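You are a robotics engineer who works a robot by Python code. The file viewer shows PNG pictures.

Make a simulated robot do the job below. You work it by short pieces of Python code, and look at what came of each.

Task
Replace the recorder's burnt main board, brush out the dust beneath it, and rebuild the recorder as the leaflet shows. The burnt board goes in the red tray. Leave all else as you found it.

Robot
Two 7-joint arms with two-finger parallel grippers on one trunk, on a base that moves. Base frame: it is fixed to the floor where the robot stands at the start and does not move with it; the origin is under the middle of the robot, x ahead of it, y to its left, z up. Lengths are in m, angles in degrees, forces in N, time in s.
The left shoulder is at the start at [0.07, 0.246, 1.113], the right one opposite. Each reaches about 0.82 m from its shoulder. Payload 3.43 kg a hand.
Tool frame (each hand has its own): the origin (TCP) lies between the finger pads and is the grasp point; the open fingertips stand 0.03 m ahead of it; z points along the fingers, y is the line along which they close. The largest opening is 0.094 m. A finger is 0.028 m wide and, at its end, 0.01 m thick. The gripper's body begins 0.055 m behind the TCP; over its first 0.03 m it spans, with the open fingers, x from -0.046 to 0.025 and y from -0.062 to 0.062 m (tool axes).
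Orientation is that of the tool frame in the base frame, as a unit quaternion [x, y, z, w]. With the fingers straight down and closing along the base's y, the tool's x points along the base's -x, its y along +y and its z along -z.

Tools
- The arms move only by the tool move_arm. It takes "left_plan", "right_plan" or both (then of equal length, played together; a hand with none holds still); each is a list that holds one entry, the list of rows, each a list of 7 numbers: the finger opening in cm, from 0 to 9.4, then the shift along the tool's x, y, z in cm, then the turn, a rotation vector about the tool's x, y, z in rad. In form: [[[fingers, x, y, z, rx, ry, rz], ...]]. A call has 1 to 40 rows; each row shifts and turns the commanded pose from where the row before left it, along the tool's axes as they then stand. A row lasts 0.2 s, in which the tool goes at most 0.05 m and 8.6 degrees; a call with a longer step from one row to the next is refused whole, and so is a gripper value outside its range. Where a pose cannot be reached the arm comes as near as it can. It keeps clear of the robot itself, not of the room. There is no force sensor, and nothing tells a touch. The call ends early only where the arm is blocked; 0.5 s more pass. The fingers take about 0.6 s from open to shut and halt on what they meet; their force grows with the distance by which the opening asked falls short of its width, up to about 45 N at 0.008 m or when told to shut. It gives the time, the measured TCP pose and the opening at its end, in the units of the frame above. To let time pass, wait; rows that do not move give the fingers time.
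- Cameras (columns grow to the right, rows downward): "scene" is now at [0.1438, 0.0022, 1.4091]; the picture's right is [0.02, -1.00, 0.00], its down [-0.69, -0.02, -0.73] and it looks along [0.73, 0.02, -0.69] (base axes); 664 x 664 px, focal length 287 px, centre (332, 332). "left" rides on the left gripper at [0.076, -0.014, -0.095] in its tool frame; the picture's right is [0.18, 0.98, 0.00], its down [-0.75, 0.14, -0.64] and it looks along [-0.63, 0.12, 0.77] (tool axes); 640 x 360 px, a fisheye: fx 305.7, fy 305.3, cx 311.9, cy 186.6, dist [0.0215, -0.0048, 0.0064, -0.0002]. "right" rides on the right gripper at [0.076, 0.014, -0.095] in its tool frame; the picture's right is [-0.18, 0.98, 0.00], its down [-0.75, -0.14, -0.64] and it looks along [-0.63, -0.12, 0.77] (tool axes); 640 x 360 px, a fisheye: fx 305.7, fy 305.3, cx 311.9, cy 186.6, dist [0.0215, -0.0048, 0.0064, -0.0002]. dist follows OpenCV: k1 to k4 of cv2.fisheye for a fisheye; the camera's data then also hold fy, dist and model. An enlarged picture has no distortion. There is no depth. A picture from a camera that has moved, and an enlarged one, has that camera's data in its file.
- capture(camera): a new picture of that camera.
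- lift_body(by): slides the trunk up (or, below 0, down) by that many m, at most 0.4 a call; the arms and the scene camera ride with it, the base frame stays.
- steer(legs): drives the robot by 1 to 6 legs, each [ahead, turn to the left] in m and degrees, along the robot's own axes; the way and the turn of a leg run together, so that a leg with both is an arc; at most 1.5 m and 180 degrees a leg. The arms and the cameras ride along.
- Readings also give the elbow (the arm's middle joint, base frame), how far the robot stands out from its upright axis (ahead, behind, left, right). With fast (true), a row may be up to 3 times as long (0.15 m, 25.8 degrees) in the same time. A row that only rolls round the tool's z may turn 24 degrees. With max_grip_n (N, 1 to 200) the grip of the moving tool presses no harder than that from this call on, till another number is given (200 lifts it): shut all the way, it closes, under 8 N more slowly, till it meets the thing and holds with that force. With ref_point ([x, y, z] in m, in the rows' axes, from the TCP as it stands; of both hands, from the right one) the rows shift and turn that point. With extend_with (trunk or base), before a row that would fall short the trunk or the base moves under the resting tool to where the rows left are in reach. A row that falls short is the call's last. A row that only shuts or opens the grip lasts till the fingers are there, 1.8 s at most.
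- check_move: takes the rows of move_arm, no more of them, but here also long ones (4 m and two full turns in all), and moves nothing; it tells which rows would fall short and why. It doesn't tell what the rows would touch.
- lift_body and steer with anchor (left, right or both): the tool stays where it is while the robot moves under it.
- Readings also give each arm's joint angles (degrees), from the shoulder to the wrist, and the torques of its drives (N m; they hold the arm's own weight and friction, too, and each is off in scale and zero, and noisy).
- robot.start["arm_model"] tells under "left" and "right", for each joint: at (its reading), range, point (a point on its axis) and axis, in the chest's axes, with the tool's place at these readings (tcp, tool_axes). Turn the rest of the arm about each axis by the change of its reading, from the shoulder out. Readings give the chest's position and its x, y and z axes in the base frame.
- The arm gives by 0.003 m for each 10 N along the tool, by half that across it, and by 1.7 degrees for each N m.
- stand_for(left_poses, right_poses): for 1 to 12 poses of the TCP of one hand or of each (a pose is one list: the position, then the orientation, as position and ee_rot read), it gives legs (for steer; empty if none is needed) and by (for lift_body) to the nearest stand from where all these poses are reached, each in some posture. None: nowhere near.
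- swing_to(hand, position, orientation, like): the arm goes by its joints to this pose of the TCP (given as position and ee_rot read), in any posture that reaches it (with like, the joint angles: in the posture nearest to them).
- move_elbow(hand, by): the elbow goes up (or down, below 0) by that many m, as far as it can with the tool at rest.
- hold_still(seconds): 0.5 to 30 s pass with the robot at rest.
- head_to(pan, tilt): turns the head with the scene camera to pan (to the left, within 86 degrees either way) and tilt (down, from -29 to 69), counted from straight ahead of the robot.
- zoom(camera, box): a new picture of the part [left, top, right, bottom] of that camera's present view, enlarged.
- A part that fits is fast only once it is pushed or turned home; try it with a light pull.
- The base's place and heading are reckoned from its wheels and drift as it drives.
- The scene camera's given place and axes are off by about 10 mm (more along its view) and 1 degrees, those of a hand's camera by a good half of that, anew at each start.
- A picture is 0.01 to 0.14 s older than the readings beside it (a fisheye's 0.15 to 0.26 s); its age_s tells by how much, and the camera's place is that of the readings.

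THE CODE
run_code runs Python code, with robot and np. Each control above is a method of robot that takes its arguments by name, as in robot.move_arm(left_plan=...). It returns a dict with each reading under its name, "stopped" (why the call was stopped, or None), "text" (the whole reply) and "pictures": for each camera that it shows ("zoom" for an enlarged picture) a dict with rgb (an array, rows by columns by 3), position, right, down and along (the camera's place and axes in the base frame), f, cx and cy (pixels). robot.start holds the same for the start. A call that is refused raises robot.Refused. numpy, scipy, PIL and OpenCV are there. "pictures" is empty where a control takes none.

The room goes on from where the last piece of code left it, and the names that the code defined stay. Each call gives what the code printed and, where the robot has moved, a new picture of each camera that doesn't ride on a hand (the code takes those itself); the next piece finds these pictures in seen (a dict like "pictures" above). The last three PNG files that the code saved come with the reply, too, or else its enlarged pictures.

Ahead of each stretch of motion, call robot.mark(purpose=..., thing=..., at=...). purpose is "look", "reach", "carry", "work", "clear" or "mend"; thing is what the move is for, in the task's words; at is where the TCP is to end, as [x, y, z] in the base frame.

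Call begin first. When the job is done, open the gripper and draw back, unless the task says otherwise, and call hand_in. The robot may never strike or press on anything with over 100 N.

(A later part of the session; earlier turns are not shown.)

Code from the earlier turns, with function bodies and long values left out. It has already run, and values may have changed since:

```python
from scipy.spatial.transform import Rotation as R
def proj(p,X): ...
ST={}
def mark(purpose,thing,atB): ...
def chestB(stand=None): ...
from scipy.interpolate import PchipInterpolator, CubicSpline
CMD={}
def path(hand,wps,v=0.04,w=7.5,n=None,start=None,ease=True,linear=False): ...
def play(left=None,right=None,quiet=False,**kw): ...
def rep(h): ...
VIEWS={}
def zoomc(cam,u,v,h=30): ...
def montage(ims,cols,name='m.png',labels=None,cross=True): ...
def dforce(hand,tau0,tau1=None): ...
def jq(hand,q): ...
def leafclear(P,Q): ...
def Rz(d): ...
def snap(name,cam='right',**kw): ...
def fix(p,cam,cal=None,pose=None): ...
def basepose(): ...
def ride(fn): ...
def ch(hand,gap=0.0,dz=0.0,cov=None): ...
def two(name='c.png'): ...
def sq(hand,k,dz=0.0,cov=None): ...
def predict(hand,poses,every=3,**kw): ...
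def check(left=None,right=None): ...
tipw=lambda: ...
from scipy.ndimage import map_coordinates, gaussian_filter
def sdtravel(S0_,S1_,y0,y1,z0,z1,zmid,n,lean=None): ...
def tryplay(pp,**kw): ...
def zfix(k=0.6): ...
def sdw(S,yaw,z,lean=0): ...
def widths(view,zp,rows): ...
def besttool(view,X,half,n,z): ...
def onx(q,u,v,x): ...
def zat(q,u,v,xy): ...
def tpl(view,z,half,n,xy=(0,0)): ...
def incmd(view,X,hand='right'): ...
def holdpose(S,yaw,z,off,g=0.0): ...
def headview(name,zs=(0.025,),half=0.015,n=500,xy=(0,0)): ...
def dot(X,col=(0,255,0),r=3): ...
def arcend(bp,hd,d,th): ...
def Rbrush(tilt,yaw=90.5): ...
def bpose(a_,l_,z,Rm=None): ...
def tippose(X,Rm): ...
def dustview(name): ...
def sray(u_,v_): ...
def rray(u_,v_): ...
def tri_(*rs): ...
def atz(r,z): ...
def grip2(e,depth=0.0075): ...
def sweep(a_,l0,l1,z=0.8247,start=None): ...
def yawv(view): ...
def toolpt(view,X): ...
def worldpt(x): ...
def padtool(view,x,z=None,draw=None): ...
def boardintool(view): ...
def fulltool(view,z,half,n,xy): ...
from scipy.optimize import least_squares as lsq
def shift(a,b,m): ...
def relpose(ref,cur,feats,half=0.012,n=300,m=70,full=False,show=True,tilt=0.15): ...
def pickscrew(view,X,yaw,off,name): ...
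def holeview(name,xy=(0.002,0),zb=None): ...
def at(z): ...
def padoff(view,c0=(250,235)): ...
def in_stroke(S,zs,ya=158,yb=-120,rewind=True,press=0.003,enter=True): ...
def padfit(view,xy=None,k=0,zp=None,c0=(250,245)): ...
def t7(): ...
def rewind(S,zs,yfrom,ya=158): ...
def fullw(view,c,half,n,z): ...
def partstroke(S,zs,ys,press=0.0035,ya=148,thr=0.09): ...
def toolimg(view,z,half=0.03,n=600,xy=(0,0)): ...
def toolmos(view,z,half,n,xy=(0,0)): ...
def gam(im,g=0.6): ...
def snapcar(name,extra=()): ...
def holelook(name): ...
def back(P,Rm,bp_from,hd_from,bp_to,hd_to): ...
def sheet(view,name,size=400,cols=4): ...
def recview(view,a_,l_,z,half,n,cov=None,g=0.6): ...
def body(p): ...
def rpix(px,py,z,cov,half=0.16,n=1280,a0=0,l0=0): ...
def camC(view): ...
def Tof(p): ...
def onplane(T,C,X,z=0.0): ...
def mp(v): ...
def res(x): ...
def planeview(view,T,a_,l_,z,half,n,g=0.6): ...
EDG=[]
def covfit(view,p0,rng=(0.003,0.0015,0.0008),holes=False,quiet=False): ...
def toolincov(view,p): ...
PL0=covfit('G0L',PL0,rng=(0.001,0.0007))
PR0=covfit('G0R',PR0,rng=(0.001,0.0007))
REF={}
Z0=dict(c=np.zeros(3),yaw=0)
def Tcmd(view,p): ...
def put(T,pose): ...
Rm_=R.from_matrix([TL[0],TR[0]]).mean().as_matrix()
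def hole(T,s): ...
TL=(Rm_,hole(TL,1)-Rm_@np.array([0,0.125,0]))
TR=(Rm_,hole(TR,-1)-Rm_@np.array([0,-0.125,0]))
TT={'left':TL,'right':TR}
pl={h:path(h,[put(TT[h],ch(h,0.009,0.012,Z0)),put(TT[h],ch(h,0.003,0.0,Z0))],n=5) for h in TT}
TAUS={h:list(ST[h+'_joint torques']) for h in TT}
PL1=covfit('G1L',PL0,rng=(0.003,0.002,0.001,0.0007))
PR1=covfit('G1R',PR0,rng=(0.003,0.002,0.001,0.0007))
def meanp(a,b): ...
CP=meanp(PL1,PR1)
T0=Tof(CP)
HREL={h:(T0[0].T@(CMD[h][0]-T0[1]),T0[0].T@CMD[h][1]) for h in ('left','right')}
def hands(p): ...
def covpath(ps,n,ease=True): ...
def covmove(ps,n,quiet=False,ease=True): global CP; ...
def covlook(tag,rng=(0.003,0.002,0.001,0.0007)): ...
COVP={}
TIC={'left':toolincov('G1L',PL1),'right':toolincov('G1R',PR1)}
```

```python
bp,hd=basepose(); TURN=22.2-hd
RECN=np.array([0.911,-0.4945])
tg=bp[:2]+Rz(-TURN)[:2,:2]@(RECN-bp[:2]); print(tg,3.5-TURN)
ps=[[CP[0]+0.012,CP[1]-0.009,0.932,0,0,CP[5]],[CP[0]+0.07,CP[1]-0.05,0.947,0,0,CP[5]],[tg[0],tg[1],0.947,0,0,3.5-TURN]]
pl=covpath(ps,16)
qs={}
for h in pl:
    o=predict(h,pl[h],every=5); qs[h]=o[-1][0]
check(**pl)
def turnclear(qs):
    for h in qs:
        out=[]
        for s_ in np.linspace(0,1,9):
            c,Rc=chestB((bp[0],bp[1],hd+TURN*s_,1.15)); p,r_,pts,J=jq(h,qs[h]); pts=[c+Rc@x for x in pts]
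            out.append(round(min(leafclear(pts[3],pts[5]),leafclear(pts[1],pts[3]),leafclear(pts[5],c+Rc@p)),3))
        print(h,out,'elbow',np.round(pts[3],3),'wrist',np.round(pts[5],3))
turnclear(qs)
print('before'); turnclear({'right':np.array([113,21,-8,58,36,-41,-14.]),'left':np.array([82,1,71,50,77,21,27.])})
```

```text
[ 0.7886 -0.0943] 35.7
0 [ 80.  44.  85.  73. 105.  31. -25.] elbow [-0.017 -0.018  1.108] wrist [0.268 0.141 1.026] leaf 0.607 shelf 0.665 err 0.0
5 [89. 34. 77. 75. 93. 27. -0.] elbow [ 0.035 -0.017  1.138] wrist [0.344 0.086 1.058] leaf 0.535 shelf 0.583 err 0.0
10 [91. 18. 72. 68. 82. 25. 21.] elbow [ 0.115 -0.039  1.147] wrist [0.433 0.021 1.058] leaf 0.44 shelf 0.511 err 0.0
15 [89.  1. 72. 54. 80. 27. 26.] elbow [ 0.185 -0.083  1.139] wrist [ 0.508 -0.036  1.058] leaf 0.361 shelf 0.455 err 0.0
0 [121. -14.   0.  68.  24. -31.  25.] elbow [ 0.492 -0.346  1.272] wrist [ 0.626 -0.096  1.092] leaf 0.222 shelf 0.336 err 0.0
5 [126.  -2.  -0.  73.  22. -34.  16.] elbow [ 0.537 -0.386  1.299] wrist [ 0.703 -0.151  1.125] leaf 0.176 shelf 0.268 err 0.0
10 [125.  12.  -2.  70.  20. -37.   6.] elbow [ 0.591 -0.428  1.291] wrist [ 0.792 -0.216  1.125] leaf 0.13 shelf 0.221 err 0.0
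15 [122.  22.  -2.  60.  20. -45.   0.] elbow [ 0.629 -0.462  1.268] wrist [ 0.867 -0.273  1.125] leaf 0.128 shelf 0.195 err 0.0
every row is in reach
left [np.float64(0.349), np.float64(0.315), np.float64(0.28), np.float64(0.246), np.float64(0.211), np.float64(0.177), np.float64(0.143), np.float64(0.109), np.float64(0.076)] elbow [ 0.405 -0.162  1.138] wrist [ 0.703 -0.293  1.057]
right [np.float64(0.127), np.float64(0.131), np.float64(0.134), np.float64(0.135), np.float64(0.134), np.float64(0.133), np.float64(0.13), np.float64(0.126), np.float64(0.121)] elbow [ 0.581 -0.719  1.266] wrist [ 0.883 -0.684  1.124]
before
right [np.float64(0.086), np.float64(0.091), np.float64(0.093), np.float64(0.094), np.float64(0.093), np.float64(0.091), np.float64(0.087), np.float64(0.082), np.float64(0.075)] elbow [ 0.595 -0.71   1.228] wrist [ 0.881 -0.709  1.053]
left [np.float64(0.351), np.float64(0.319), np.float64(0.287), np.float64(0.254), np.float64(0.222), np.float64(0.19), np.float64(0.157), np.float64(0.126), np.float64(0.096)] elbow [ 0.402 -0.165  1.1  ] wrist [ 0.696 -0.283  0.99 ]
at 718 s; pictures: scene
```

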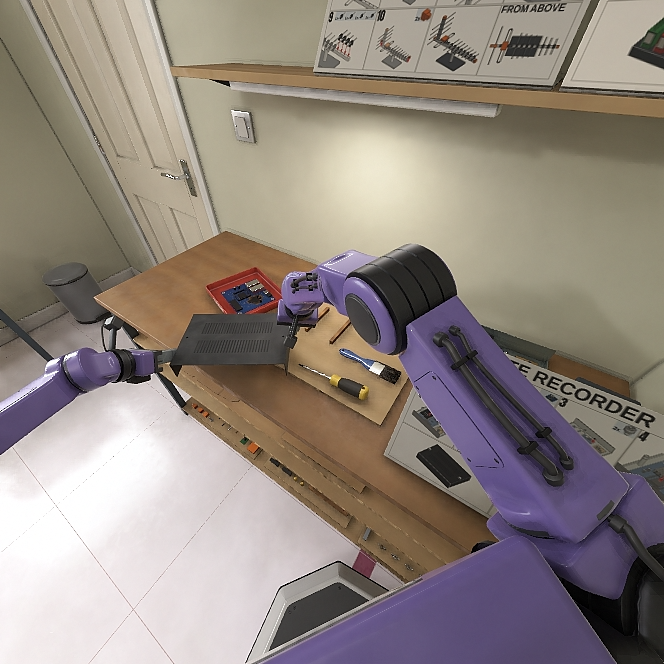

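```python
covmove(ps,16)
turnclear({h:np.array(ST[h+'_joint angles']) for h in ('left','right')})
a_,b_=covlook('G3')
two()
```

```text
left t 722.1 P [ 0.6519 -0.0023  0.9424] err mm [-5.1  8.7 -0.9] deg [ 1.1  -0.36  0.11] w 0.0 
   q [90.5, 1.9, 70.2, 54.1, 80.9, 26.6, 26.4] tau [23.01, -11.73, 13.71, 6.61, 0.39, -2.49, 0.32] elbow [ 0.1856 -0.0834  1.1434]
right t 722.1 P [ 0.9035 -0.2001  0.9517] err mm [ 6.5 -4.6 -2.2] deg [ 1.53 -0.46  0.21] w 0.0 
   q [121.9, 21.7, -3.3, 60.5, 19.7, -43.9, 0.8] tau [18.52, -12.11, 11.17, -5.01, 2.54, -0.55, -0.01] elbow [ 0.6288 -0.4612  1.2672]
left [np.float64(0.356), np.float64(0.322), np.float64(0.288), np.float64(0.253), np.float64(0.218), np.float64(0.184), np.float64(0.149), np.float64(0.115), np.float64(0.082)] elbow [ 0.404 -0.159  1.143] wrist [ 0.703 -0.287  1.059]
right [np.float64(0.127), np.float64(0.131), np.float64(0.133), np.float64(0.135), np.float64(0.134), np.float64(0.133), np.float64(0.13), np.float64(0.126), np.float64(0.12)] elbow [ 0.581 -0.717  1.267] wrist [ 0.883 -0.685  1.123]
G3L n 312 med res 0.04 pose [ 0.7888 -0.0945  0.9469] [-0.22  0.2  35.05]
   tool in cover [-58.4 153.9  -4.1] [ 0.722 -0.323 -0.612] [ 0.645 -0.006  0.764]
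G3R n 231 med res 0.027 pose [ 0.7894 -0.0937  0.9465] [-0.39  0.22 34.9 ]
   tool in cover [  32.5 -151.5    4.8] [ 0.376  0.221 -0.9  ] [-0.923  0.005 -0.385]
at 722 s; pictures: scene, c.png
```

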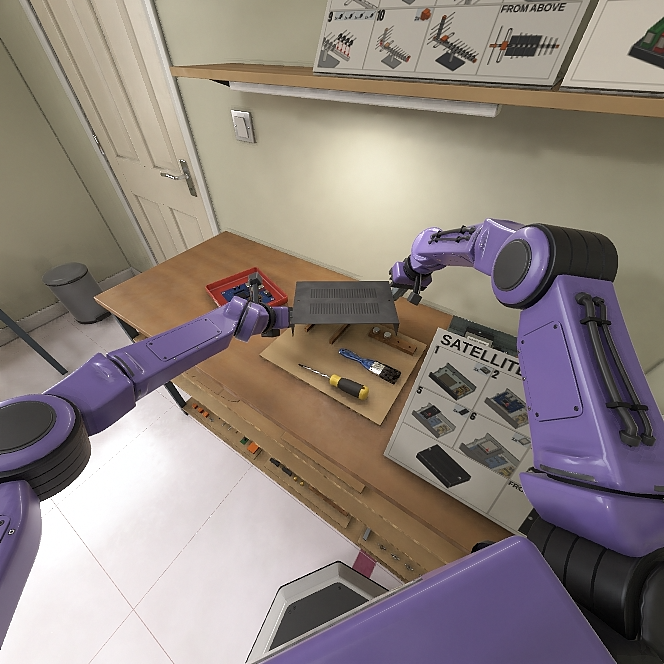

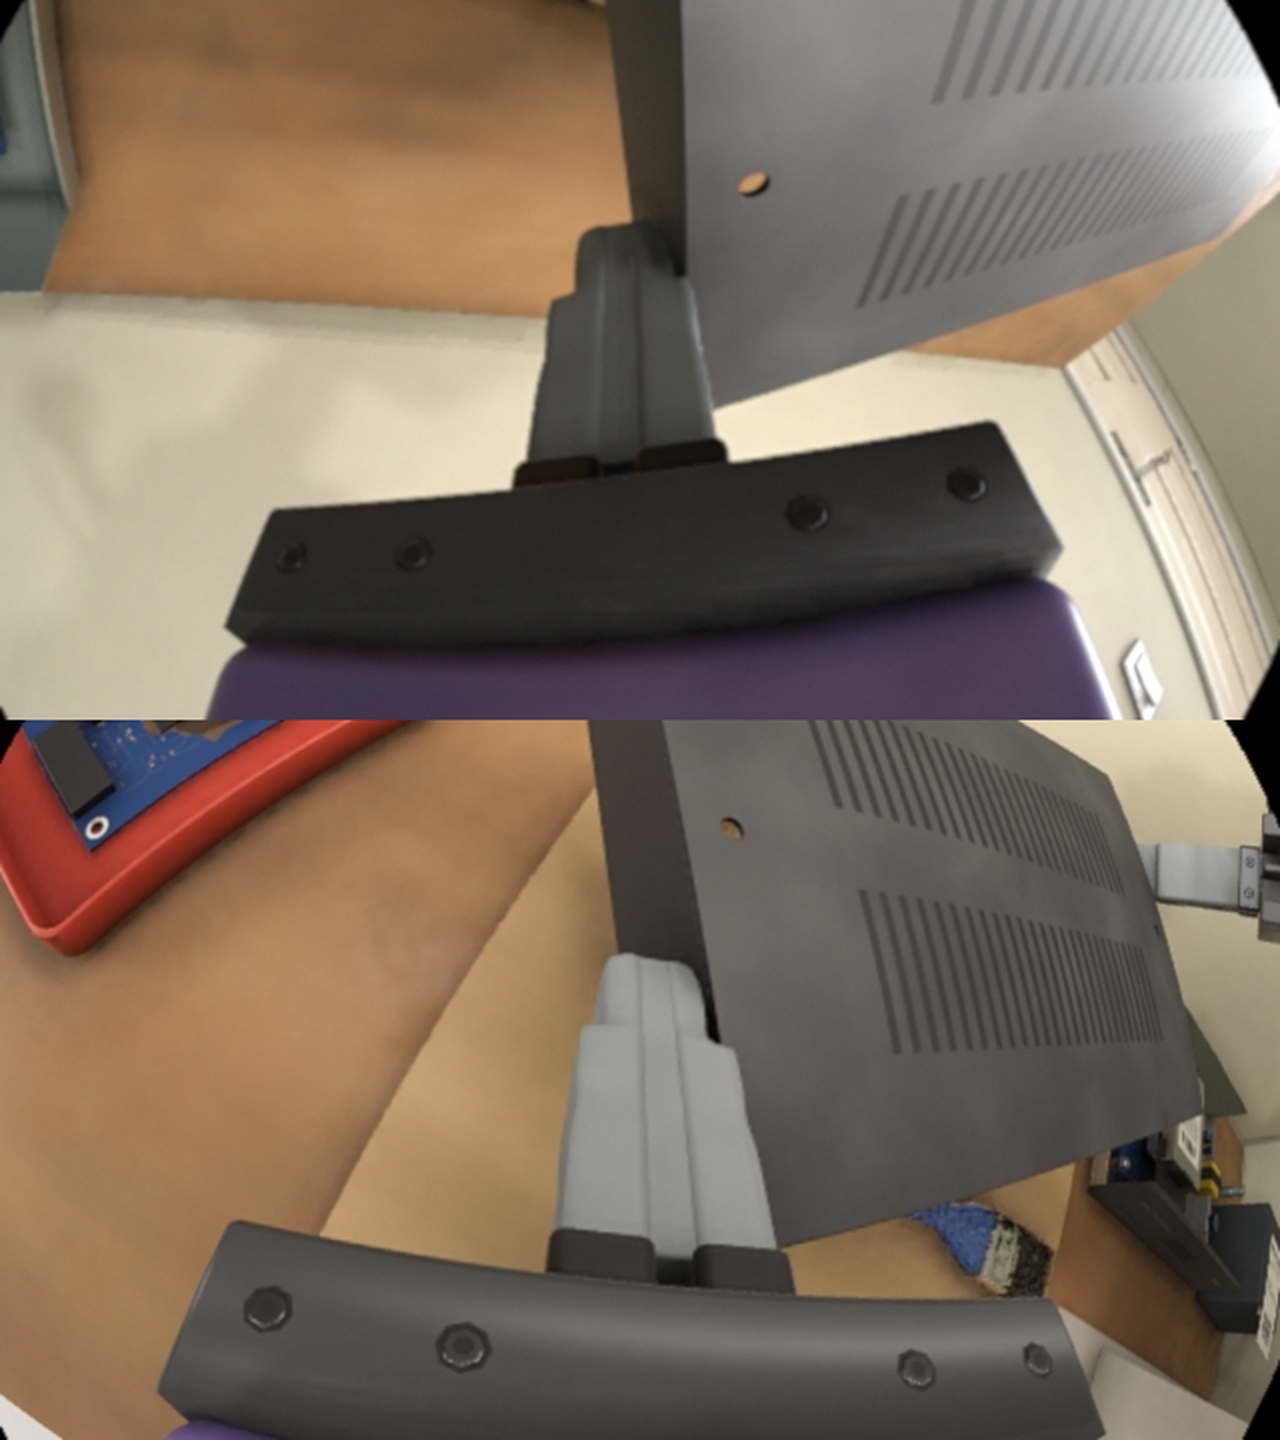

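```python
c0,R0=chestB()
r=ride(lambda: robot.steer(legs=[[0.0,float(TURN)]]))
c1,R1=chestB(); D_=R1@R0.T; T=Tof(CP); CP=np.r_[c1+D_@(T[1]-c0),R.from_matrix(D_@T[0]).as_euler('xyz',degrees=True)]; print(CP)
rep('left'); rep('right')
a_,b_=covlook('G4')
two()
```

```text
t 729.4 stopped None | base [ 0.1539 -0.5074] 22.1 chest [ 0.1568 -0.5069  1.1519]
  left [ 0.8445 -0.3446  0.9423] w 0.0 q [90.5, 1.8, 70.2, 54.2, 80.9, 26.5, 26.5] elbow [ 0.4064 -0.159   1.1437]
  right [ 0.9508 -0.645   0.9519] w 0.0 q [121.9, 21.8, -3.3, 60.4, 19.7, -44.0, 0.8] elbow [ 0.5798 -0.7219  1.2683]
[ 0.9109 -0.4947  0.9488  0.0058  0.0019  3.5258]
left t 729.4 P [ 0.8445 -0.3446  0.9423] err mm [ 0.7  9.5 -2.8] deg [ 1.05 -0.31  0.19] w 0.0 
   q [90.5, 1.8, 70.2, 54.2, 80.9, 26.5, 26.5] tau [22.17, -11.12, 13.93, 6.37, 0.43, -2.42, 0.3] elbow [ 0.4064 -0.159   1.1437]
right t 729.4 P [ 0.9508 -0.645   0.9519] err mm [ 2.1 -7.  -3.8] deg [ 1.58 -0.54  0.27] w 0.0 
   q [121.9, 21.8, -3.3, 60.4, 19.7, -44.0, 0.8] tau [18.95, -12.88, 11.03, -4.91, 2.52, -0.46, -0.02] elbow [ 0.5798 -0.7219  1.2683]
G4L n 312 med res 0.039 pose [ 0.9112 -0.4948  0.9465] [0.02 0.14 2.99]
   tool in cover [-58.2 154.   -4.1] [ 0.721 -0.327 -0.611] [ 0.645 -0.006  0.764]
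G4R n 250 med res 0.029 pose [ 0.9109 -0.4952  0.9463] [-0.21  0.1   2.81]
   tool in cover [  32.3 -151.5    5. ] [ 0.375  0.218 -0.901] [-0.924  0.007 -0.383]
at 729 s; pictures: scene, c.png
```

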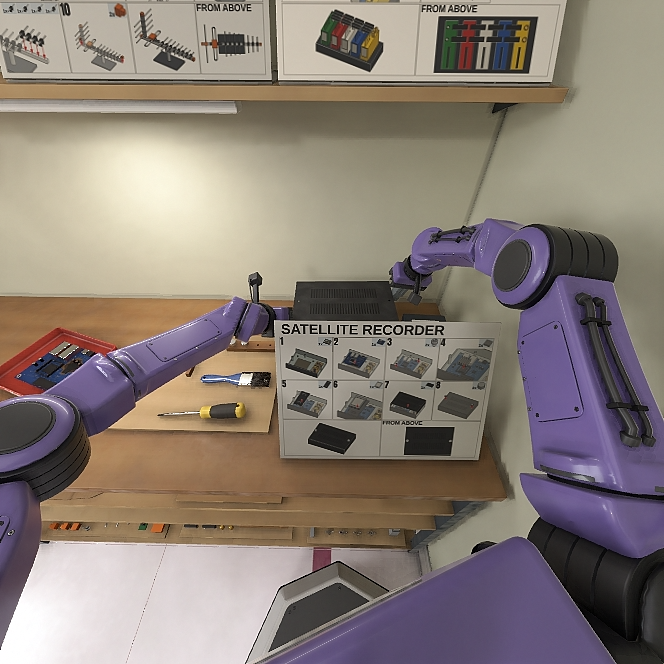

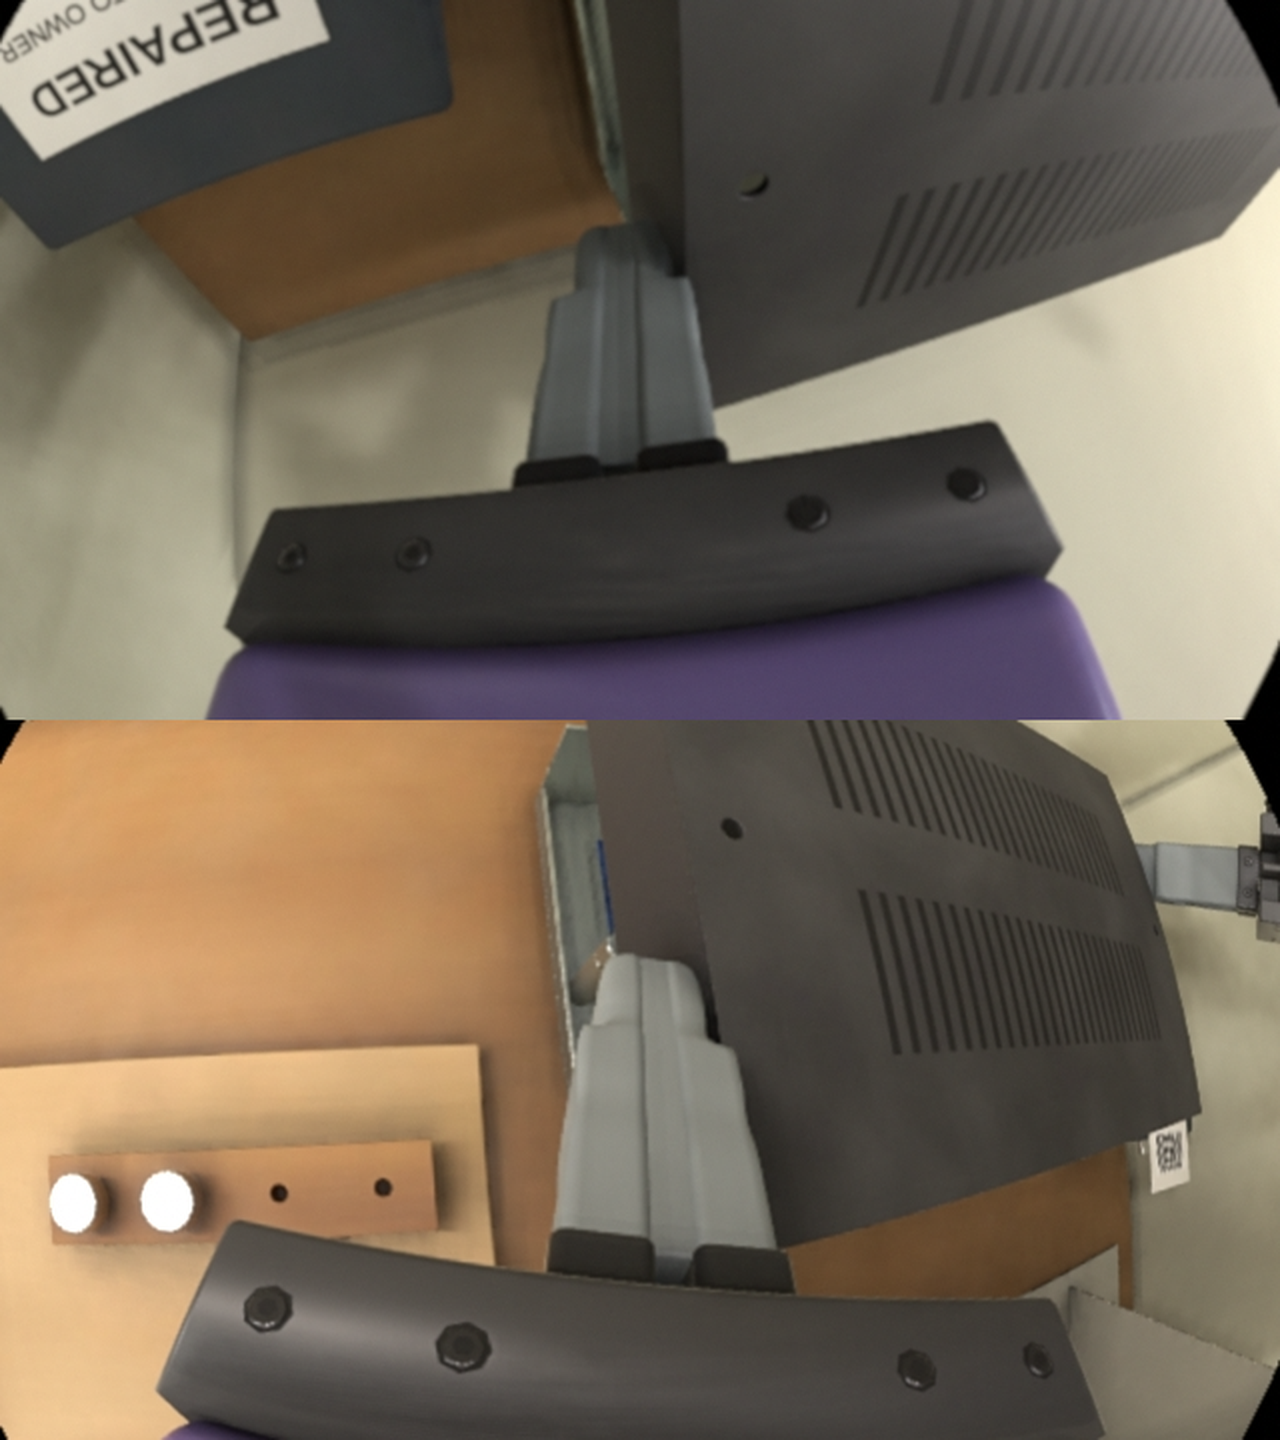

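```python
def asdict(p): return dict(c=np.array(p[:3]),yaw=p[5])
def cvw(view,p,a_,l_,z,half,n,g=0.6): return recview(view,a_,l_,z,half,n,asdict(p),g)
ims=[]
for v,p in (('cL1',REF['cL1']),('G4L',COVP['G4L'])):
    ims+=[cvw(v,p,0.0905,0.135,0.875,0.012,360),cvw(v,p,0.0885,0.135,0.8375,0.012,360),cvw(v,p,-0.02,0.135,0.8375,0.012,360)]
for v,p in (('cR1',REF['cR1']),('G4R',COVP['G4R'])):
    ims+=[cvw(v,p,0.0885,-0.135,0.8375,0.012,360,0.45),cvw(v,p,0.03,-0.135,0.8375,0.012,360,0.45),cvw(v,p,-0.02,-0.135,0.8375,0.012,360,0.45)]
montage(ims,3,'m.png')
montage([cvw('G4L',COVP['G4L'],0.02,0.135,0.8375,0.1,800),cvw('G4R',COVP['G4R'],0.02,-0.135,0.8375,0.1,800,0.45)],2,'m2.png')
```

```text
at 729 s; pictures: m.png, m2.png
```

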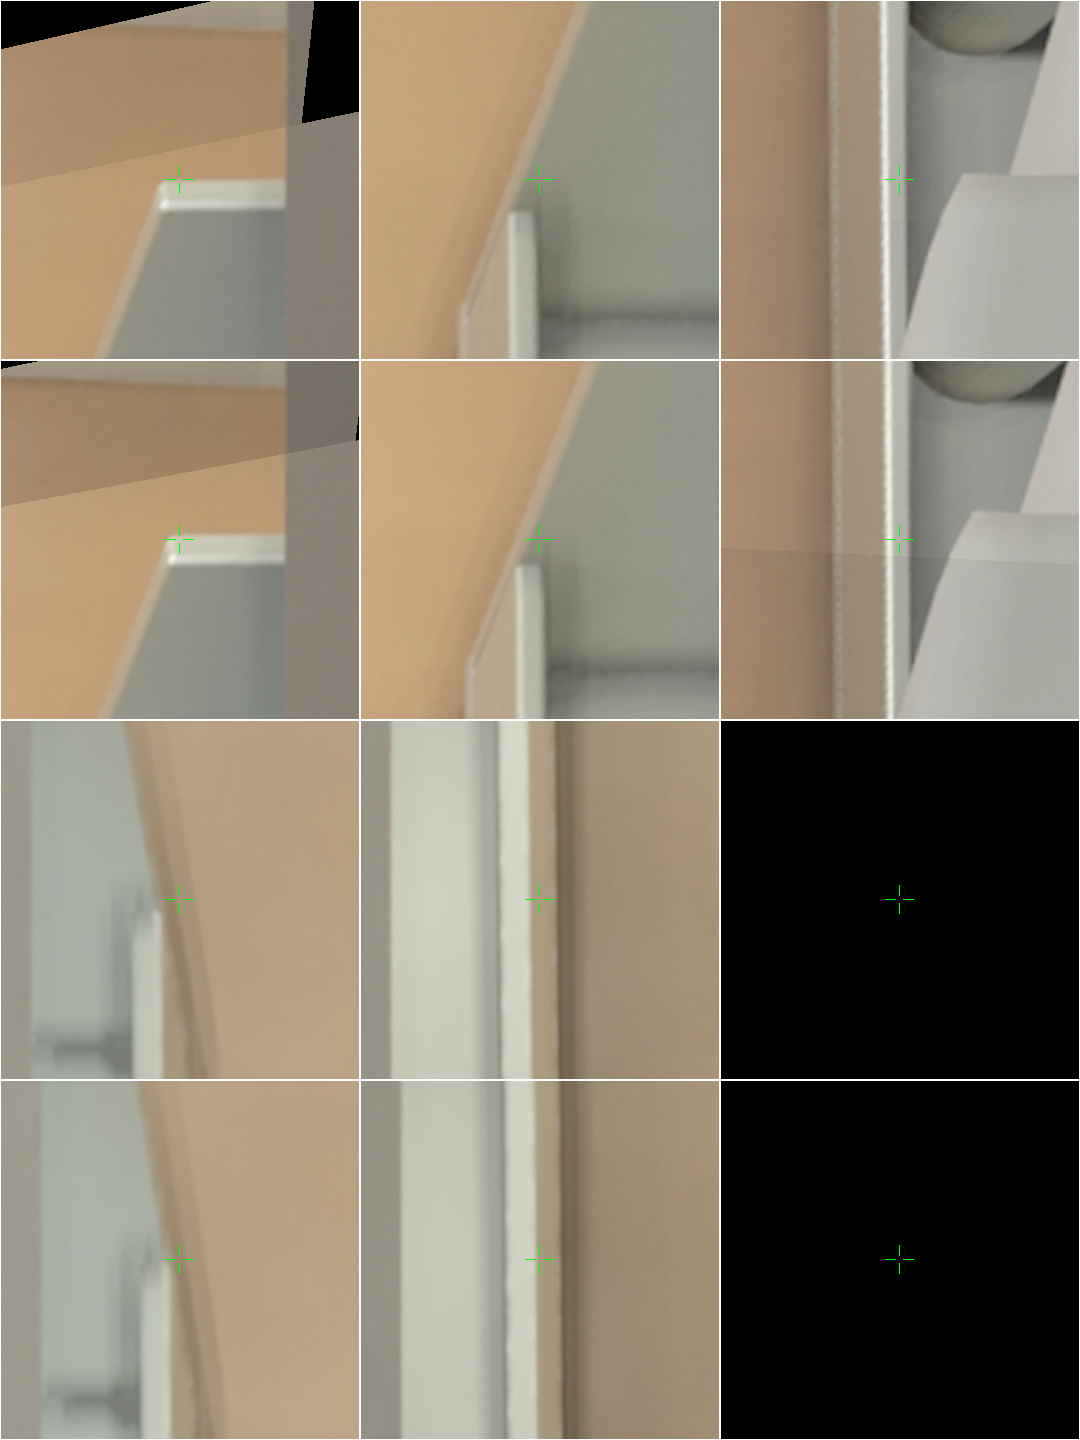

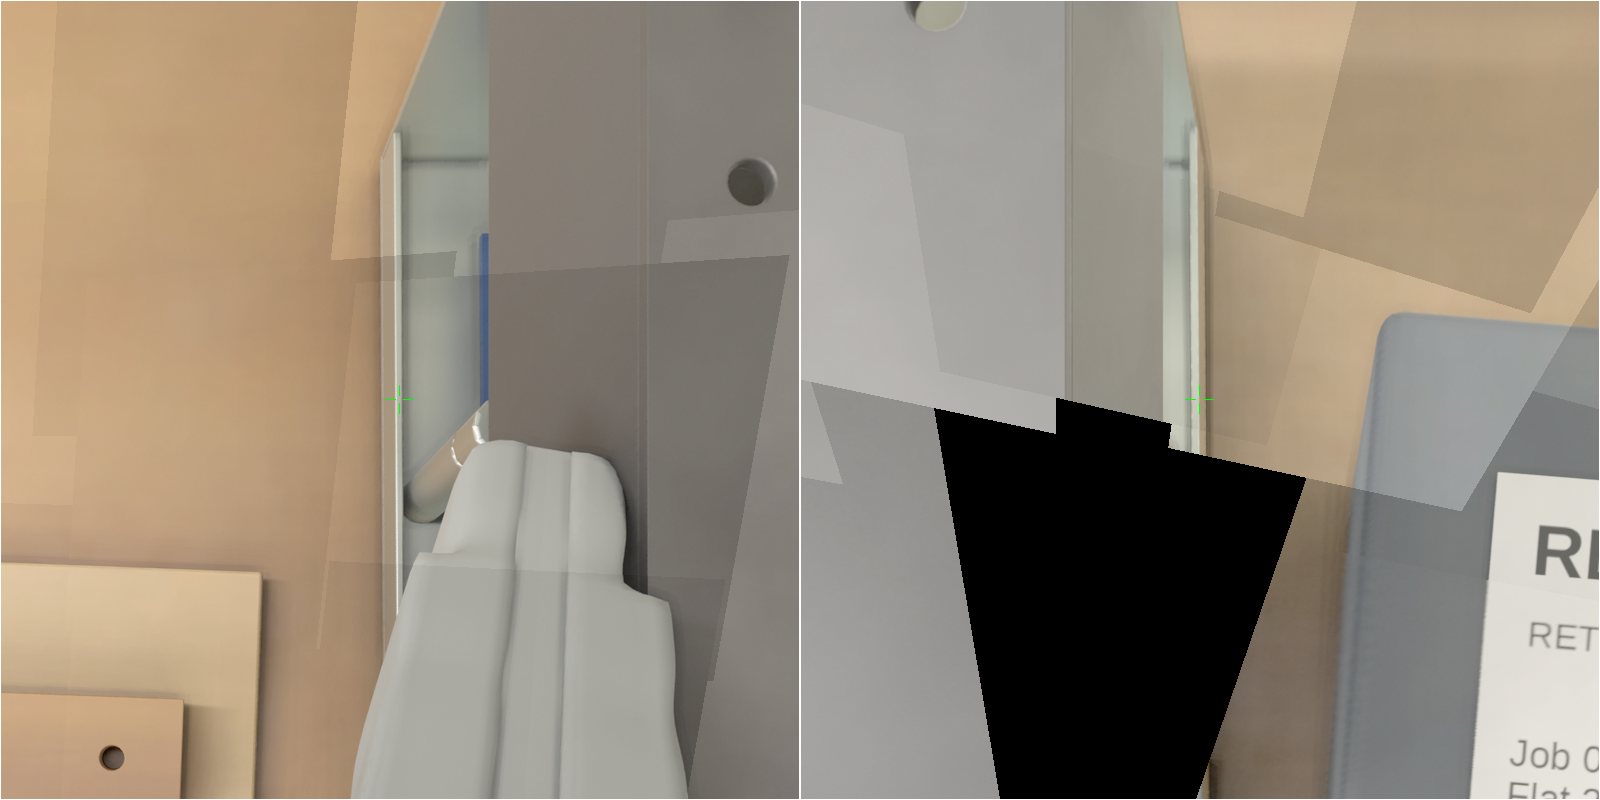

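```python
def covstep(da=0,dl=0,dz=0,dyaw=0,droll=0,n=3,quiet=True,hold=0):
    d=Rz(CP[5])@np.array([da,dl,dz]); p=CP+np.r_[d,droll,0,dyaw]
    pl=covpath([p],n,ease=n>3)
    for h in pl: pl[h]+= [pl[h][-1]]*hold
    r=play(quiet=quiet,**pl); CP[:]=p; return r
covstep(0,0.00035,-0.0175,0.4,n=4,hold=1)
TAUC={h:list(ST[h+'_joint torques']) for h in ('left','right')}
def fit2(tag):
    pL,pR=covlook(tag); v=tag+'L'; w=tag+'R'
    ims=[cvw(v,pL,0.092,0.135,0.875,0.012,360),cvw(v,pL,0.09,0.135,0.835,0.012,360),cvw(v,pL,-0.02,0.135,0.835,0.012,360),
         cvw(w,pR,0.092,-0.135,0.875,0.012,360,0.45),cvw(w,pR,0.09,-0.135,0.835,0.012,360,0.45),cvw(w,pR,0.03,-0.135,0.835,0.012,360,0.45)]
    montage(ims,3,'m.png'); return pL,pR
fit2('G5')
```

```text
G5L n 312 med res 0.039 pose [ 0.9118 -0.4942  0.9291] [-0.33  0.15  3.29]
   tool in cover [-58.2 153.8  -4. ] [ 0.722 -0.322 -0.613] [ 0.646 -0.005  0.763]
G5R n 110 med res 0.094 pose [ 0.9105 -0.4955  0.9304] [0.13 0.48 4.  ]
   tool in cover [  31.4 -151.5    5.7] [ 0.381  0.212 -0.9  ] [-0.922  0.01  -0.388]
at 731 s; pictures: scene, m.png
```

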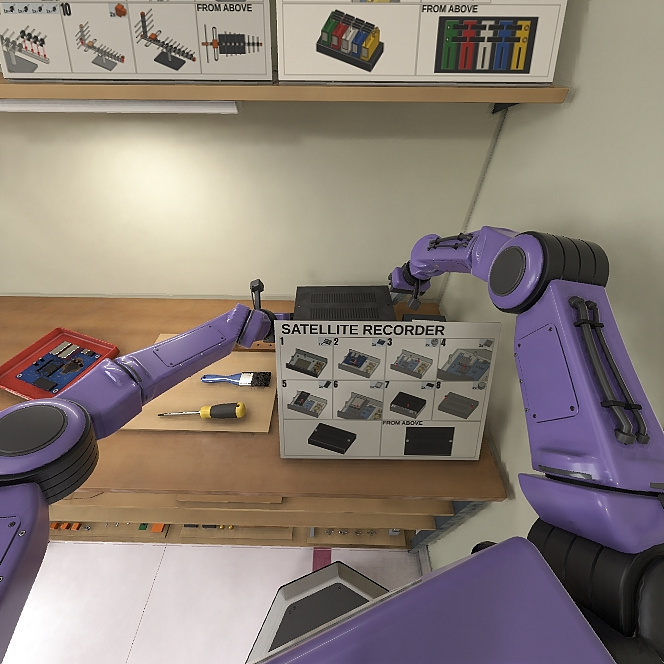

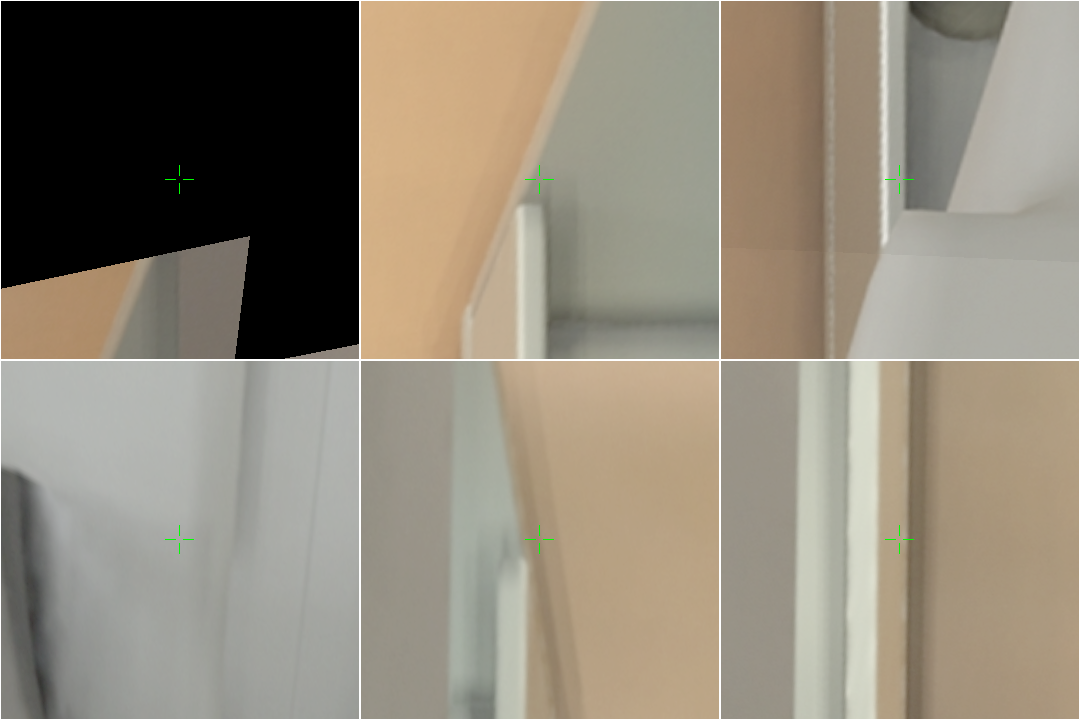

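```python
def pfromtic(view,t):
    Pv,Rv=VIEWS[view]['full']['_pose']; Rm=Rv@t[1].T; return np.r_[Pv-Rm@t[0],R.from_matrix(Rm).as_euler('xyz',degrees=True)]
t4=toolincov('G4R',COVP['G4R'])
p=covfit('G5R',pfromtic('G5R',t4),rng=(0.0012,0.0009,0.0007,0.0006),holes=False); COVP['G5R']=p; TIC['right']=toolincov('G5R',p); print(np.round(TIC['right'][0]*1000,1))
def fit3(tag,name='m.png'):
    pL,pR=COVP[tag+'L'],COVP[tag+'R']; v=tag+'L'; w=tag+'R'; zc=0.5*(pL[2]+pR[2])
    ims=[planeview(v,Tof(pL),0.085,0.135,0.875-zc,0.012,360),planeview(v,Tof(pL),0.09,0.135,0.835-zc,0.012,360),planeview(v,Tof(pL),-0.01,0.135,0.835-zc,0.012,360),
         planeview(w,Tof(pR),0.0,-0.125,0,0.012,360,0.45),planeview(w,Tof(pR),0.09,-0.135,0.835-zc,0.012,360,0.45),planeview(w,Tof(pR),0.03,-0.135,0.835-zc,0.012,360,0.45)]
    montage(ims,3,name)
fit3('G5'); fit3('G4','m2.png')
for v in ('G4L','G5L','G4R','G5R'): print(v,np.round(Tof(COVP[v])[0].T@(camC(v)-Tof(COVP[v])[1]),4))
```

```text
G5R n 101 med res 0.096 pose [ 0.9108 -0.4952  0.9304] [0.13 0.48 3.77]
[  31.7 -151.6    5.7]
G4L [-0.0698  0.1981  0.1012]
G5L [-0.0698  0.1975  0.1015]
G4R [-0.0759 -0.1611  0.0686]
G5R [-0.0769 -0.1608  0.0688]
at 731 s; pictures: m.png, m2.png
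```

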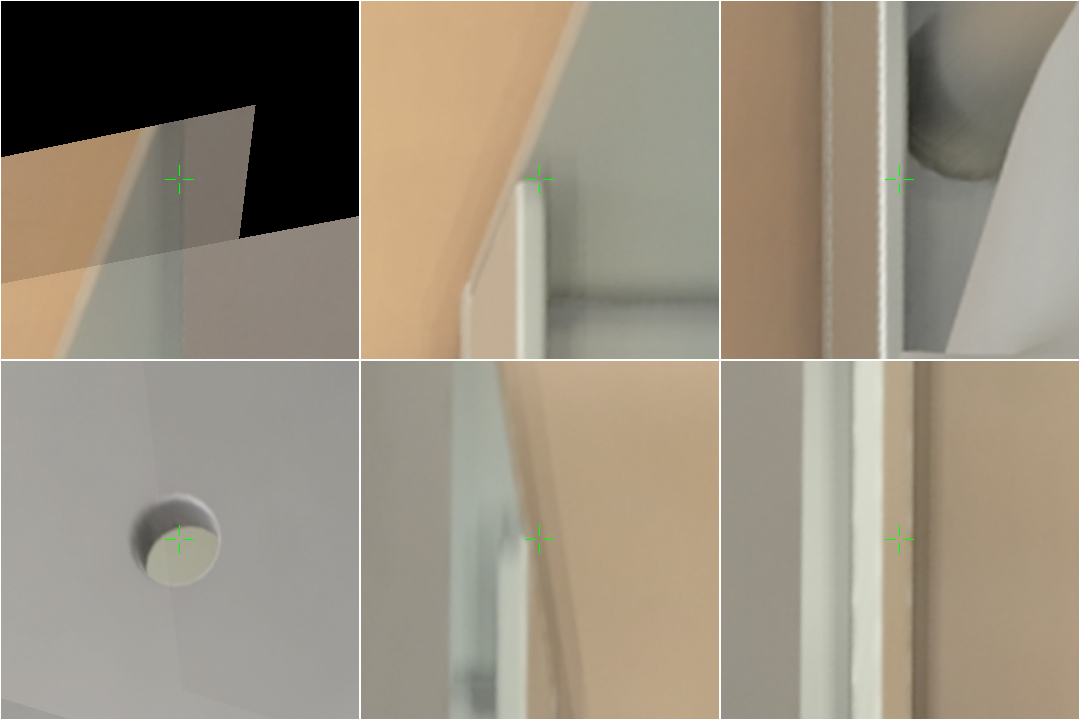

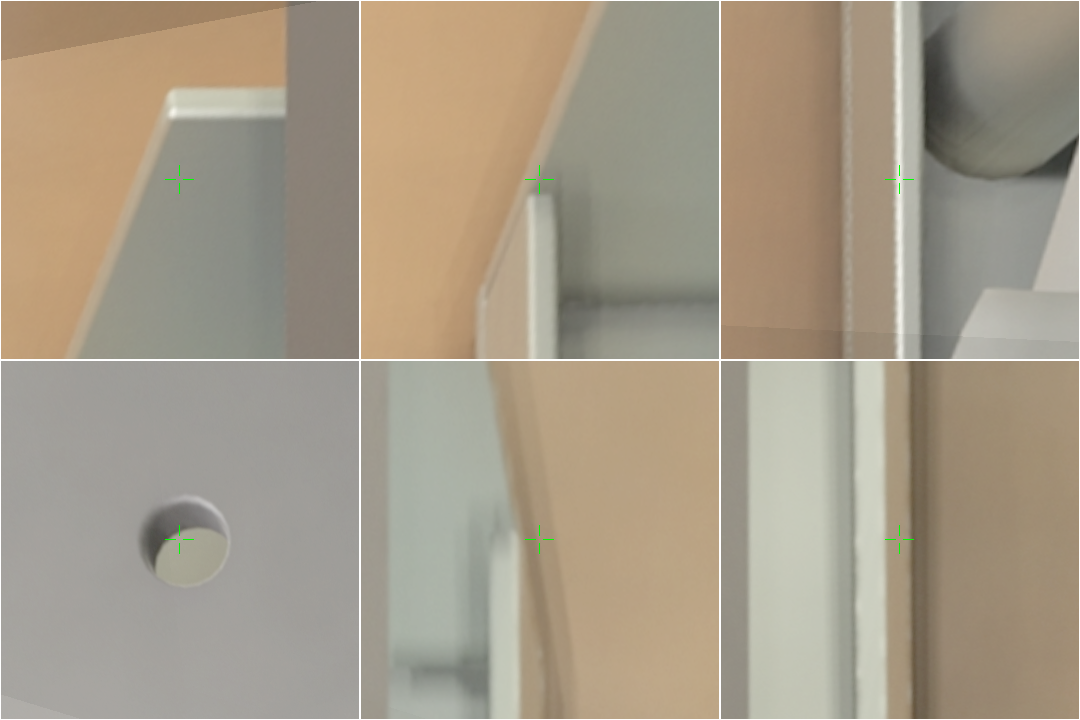

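```python
t4L=toolincov('G4L',COVP['G4L'])
ims=[]
for v in ('G4L','G5L'):
    T=Tof(pfromtic(v,t4L))
    ims+=[planeview(v,T,0,0.125,0,0.008,320),planeview(v,T,0,-0.125,0,0.008,320),planeview(v,T,-0.054,0.09,0,0.008,320),planeview(v,T,0.054,-0.09,0,0.008,320),planeview(v,T,0.05,0.1377,-0.0465,0.008,320)]
for v in ('G4R','G5R'):
    T=Tof(pfromtic(v,t4))
    ims+=[planeview(v,T,0,-0.125,0,0.008,320),planeview(v,T,0.0907,0.1377,0,0.008,320),planeview(v,T,0.012,-0.09,0,0.008,320),planeview(v,T,0.054,0.09,0,0.008,320),planeview(v,T,0.03,-0.1377,-0.0465,0.008,320)]
montage(ims,5,'m.png')
for v in ('G4L','G5L','G4R','G5R'): print(v,[round(t.get('age_s',-1),2) for t in VIEWS[v]['tiles'][:3]],VIEWS[v]['full'].keys())
```

```text
G4L [0.19, 0.19, 0.19] dict_keys(['position', 'right', 'down', 'along', 'f', 'cx', 'cy', 'fy', 'dist', 'model', 'age_s', 'rgb', '_pose'])
G5L [0.2, 0.2, 0.2] dict_keys(['position', 'right', 'down', 'along', 'f', 'cx', 'cy', 'fy', 'dist', 'model', 'age_s', 'rgb', '_pose'])
G4R [0.18, 0.18, 0.18] dict_keys(['position', 'right', 'down', 'along', 'f', 'cx', 'cy', 'fy', 'dist', 'model', 'age_s', 'rgb', '_pose'])
G5R [0.16, 0.16, 0.16] dict_keys(['position', 'right', 'down', 'along', 'f', 'cx', 'cy', 'fy', 'dist', 'model', 'age_s', 'rgb', '_pose'])
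at 731 s; pictures: m.png
```

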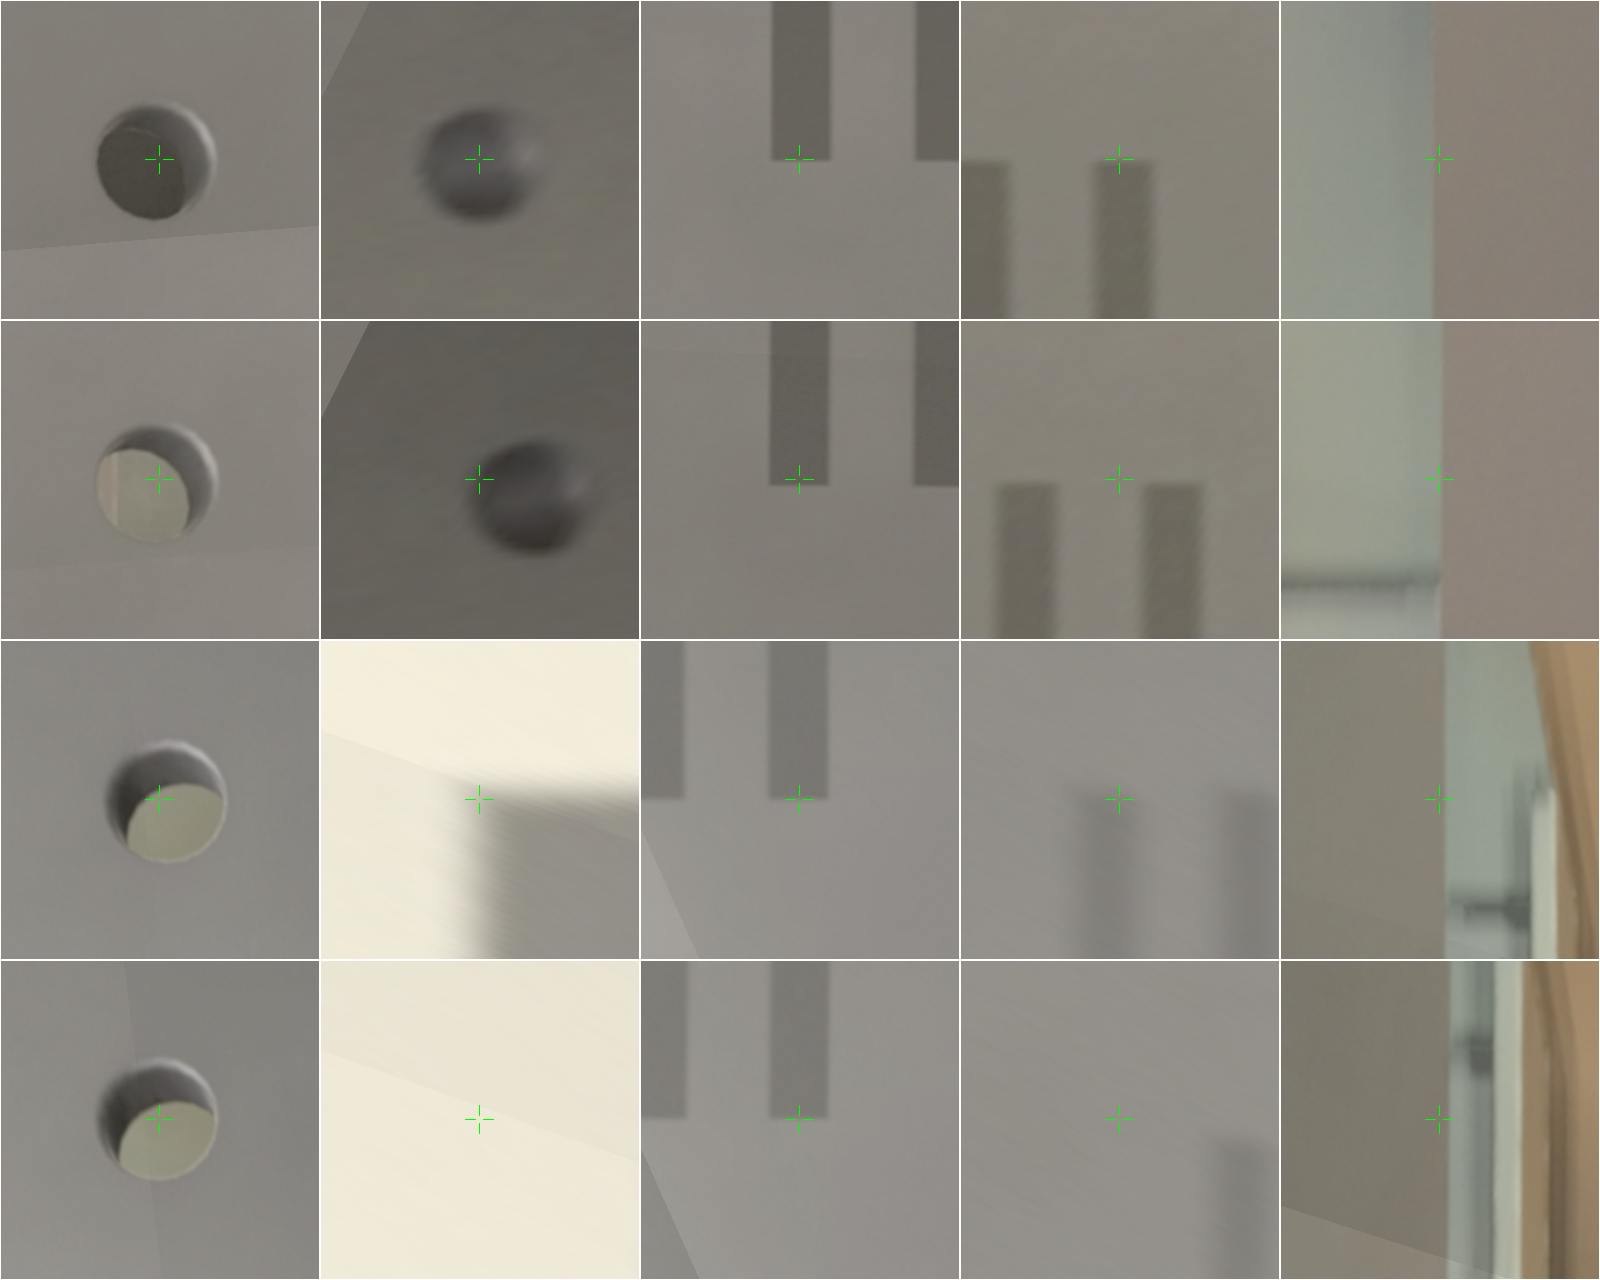

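```python
def covfit2(view,t,side):
    best=None
    for dr in (-0.6,-0.3,0,0.3,0.6):
        p0=pfromtic(view,t); T=Tof(p0); piv=np.array([0,side*0.13,0]); Rn=T[0]@R.from_euler('x',dr,degrees=True).as_matrix(); c=T[1]+T[0]@piv-Rn@piv
        import io,contextlib
        b=io.StringIO()
        with contextlib.redirect_stdout(b): p=covfit(view,np.r_[c,R.from_matrix(Rn).as_euler('xyz',degrees=True)],rng=(0.002,0.001,0.0007))
        w=b.getvalue().split(); n=int(w[2]); mr=float(w[5]); sc=n/(1+mr*20)
        if best is None or sc>best[0]: best=(sc,p,b.getvalue())
        if n>200 and mr<0.05: break
    print(best[2].strip()); return best[1]
def covlook(tag):
    out=[]
    for cam,sfx,side in (('left','L',1),('right','R',-1)):
        snap(tag+sfx,cam)
        if cam=='left':
            for u_ in (270,310):
                t=zoomc('left',u_,25,25); t['_pose']=VIEWS[tag+sfx]['tiles'][0]['_pose']; VIEWS[tag+sfx]['tiles'].append(t)
        p=covfit2(tag+sfx,TIC[cam],side); t=toolincov(tag+sfx,p); print('   tool in cover',np.round(t[0]*1000,1),np.round(t[1][:,2],3),np.round(t[1][:,0],3)); TIC[cam]=t; out.append(p); COVP[tag+sfx]=p
    return out
p=covfit2('G5R',t4,-1); COVP['G5R']=p; TIC['right']=toolincov('G5R',p); print(np.round(TIC['right'][0]*1000,1))
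def fit4(tag,name='m.png'):
    pL,pR=COVP[tag+'L'],COVP[tag+'R']; v=tag+'L'; w=tag+'R'
    ims=[cvw(v,pL,0.085,0.135,0.875,0.012,360),cvw(v,pL,0.09,0.135,0.835,0.012,360),cvw(v,pL,-0.01,0.135,0.835,0.012,360),
         cvw(w,pR,0.0,-0.125,0.8746,0.012,360,0.45),cvw(w,pR,0.09,-0.135,0.835,0.012,360,0.45),cvw(w,pR,0.03,-0.135,0.835,0.012,360,0.45)]
    montage(ims,3,name)
fit4('G5')
```

```text
G5R n 256 med res 0.031 pose [ 0.9118 -0.4947  0.9293] [-0.56  0.25  3.15]
[  32.4 -151.7    4.8]
at 731 s; pictures: m.png
```

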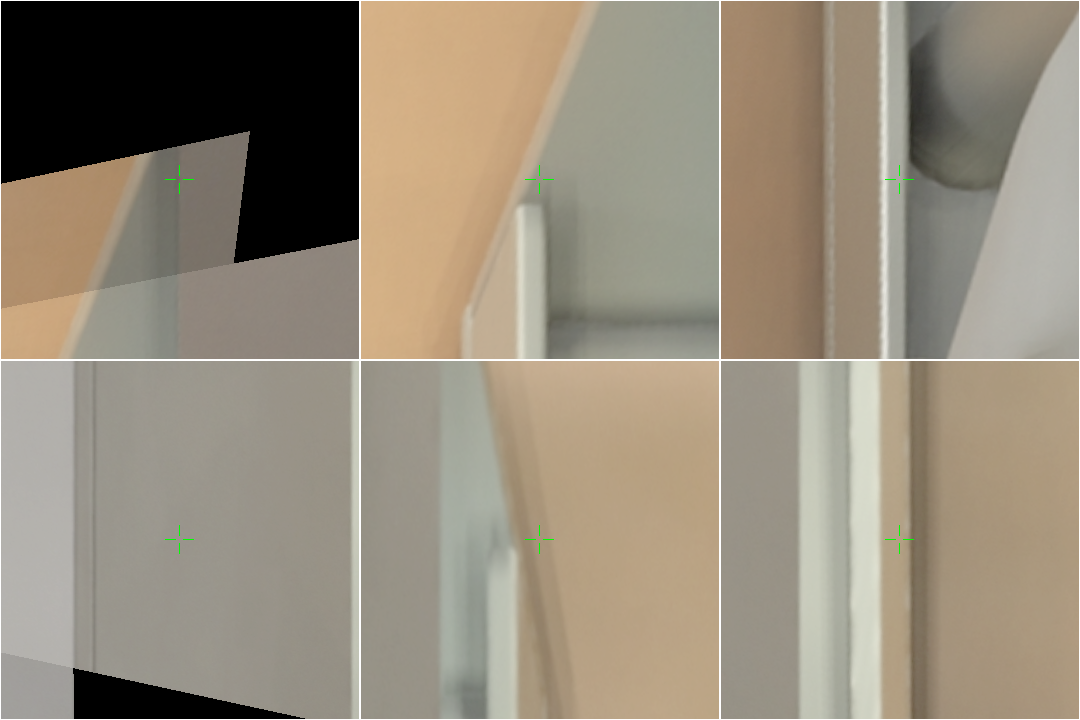

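```python
covstep(0,0.0014,-0.005,0.12,0.45,n=3,hold=1)
TAUC={h:list(ST[h+'_joint torques']) for h in ('left','right')}
covlook('G6'); fit4('G6')
```

```text
G6L n 312 med res 0.041 pose [ 0.9117 -0.4924  0.9236] [0.14 0.01 3.44]
   tool in cover [-58.1 153.8  -4. ] [ 0.72  -0.323 -0.614] [ 0.647 -0.008  0.763]
G6R n 253 med res 0.027 pose [ 0.9119 -0.4926  0.9228] [-0.14  0.08  3.41]
   tool in cover [  32.3 -151.5    5. ] [ 0.376  0.22  -0.9  ] [-0.923  0.003 -0.385]
at 732 s; pictures: scene, m.png
```

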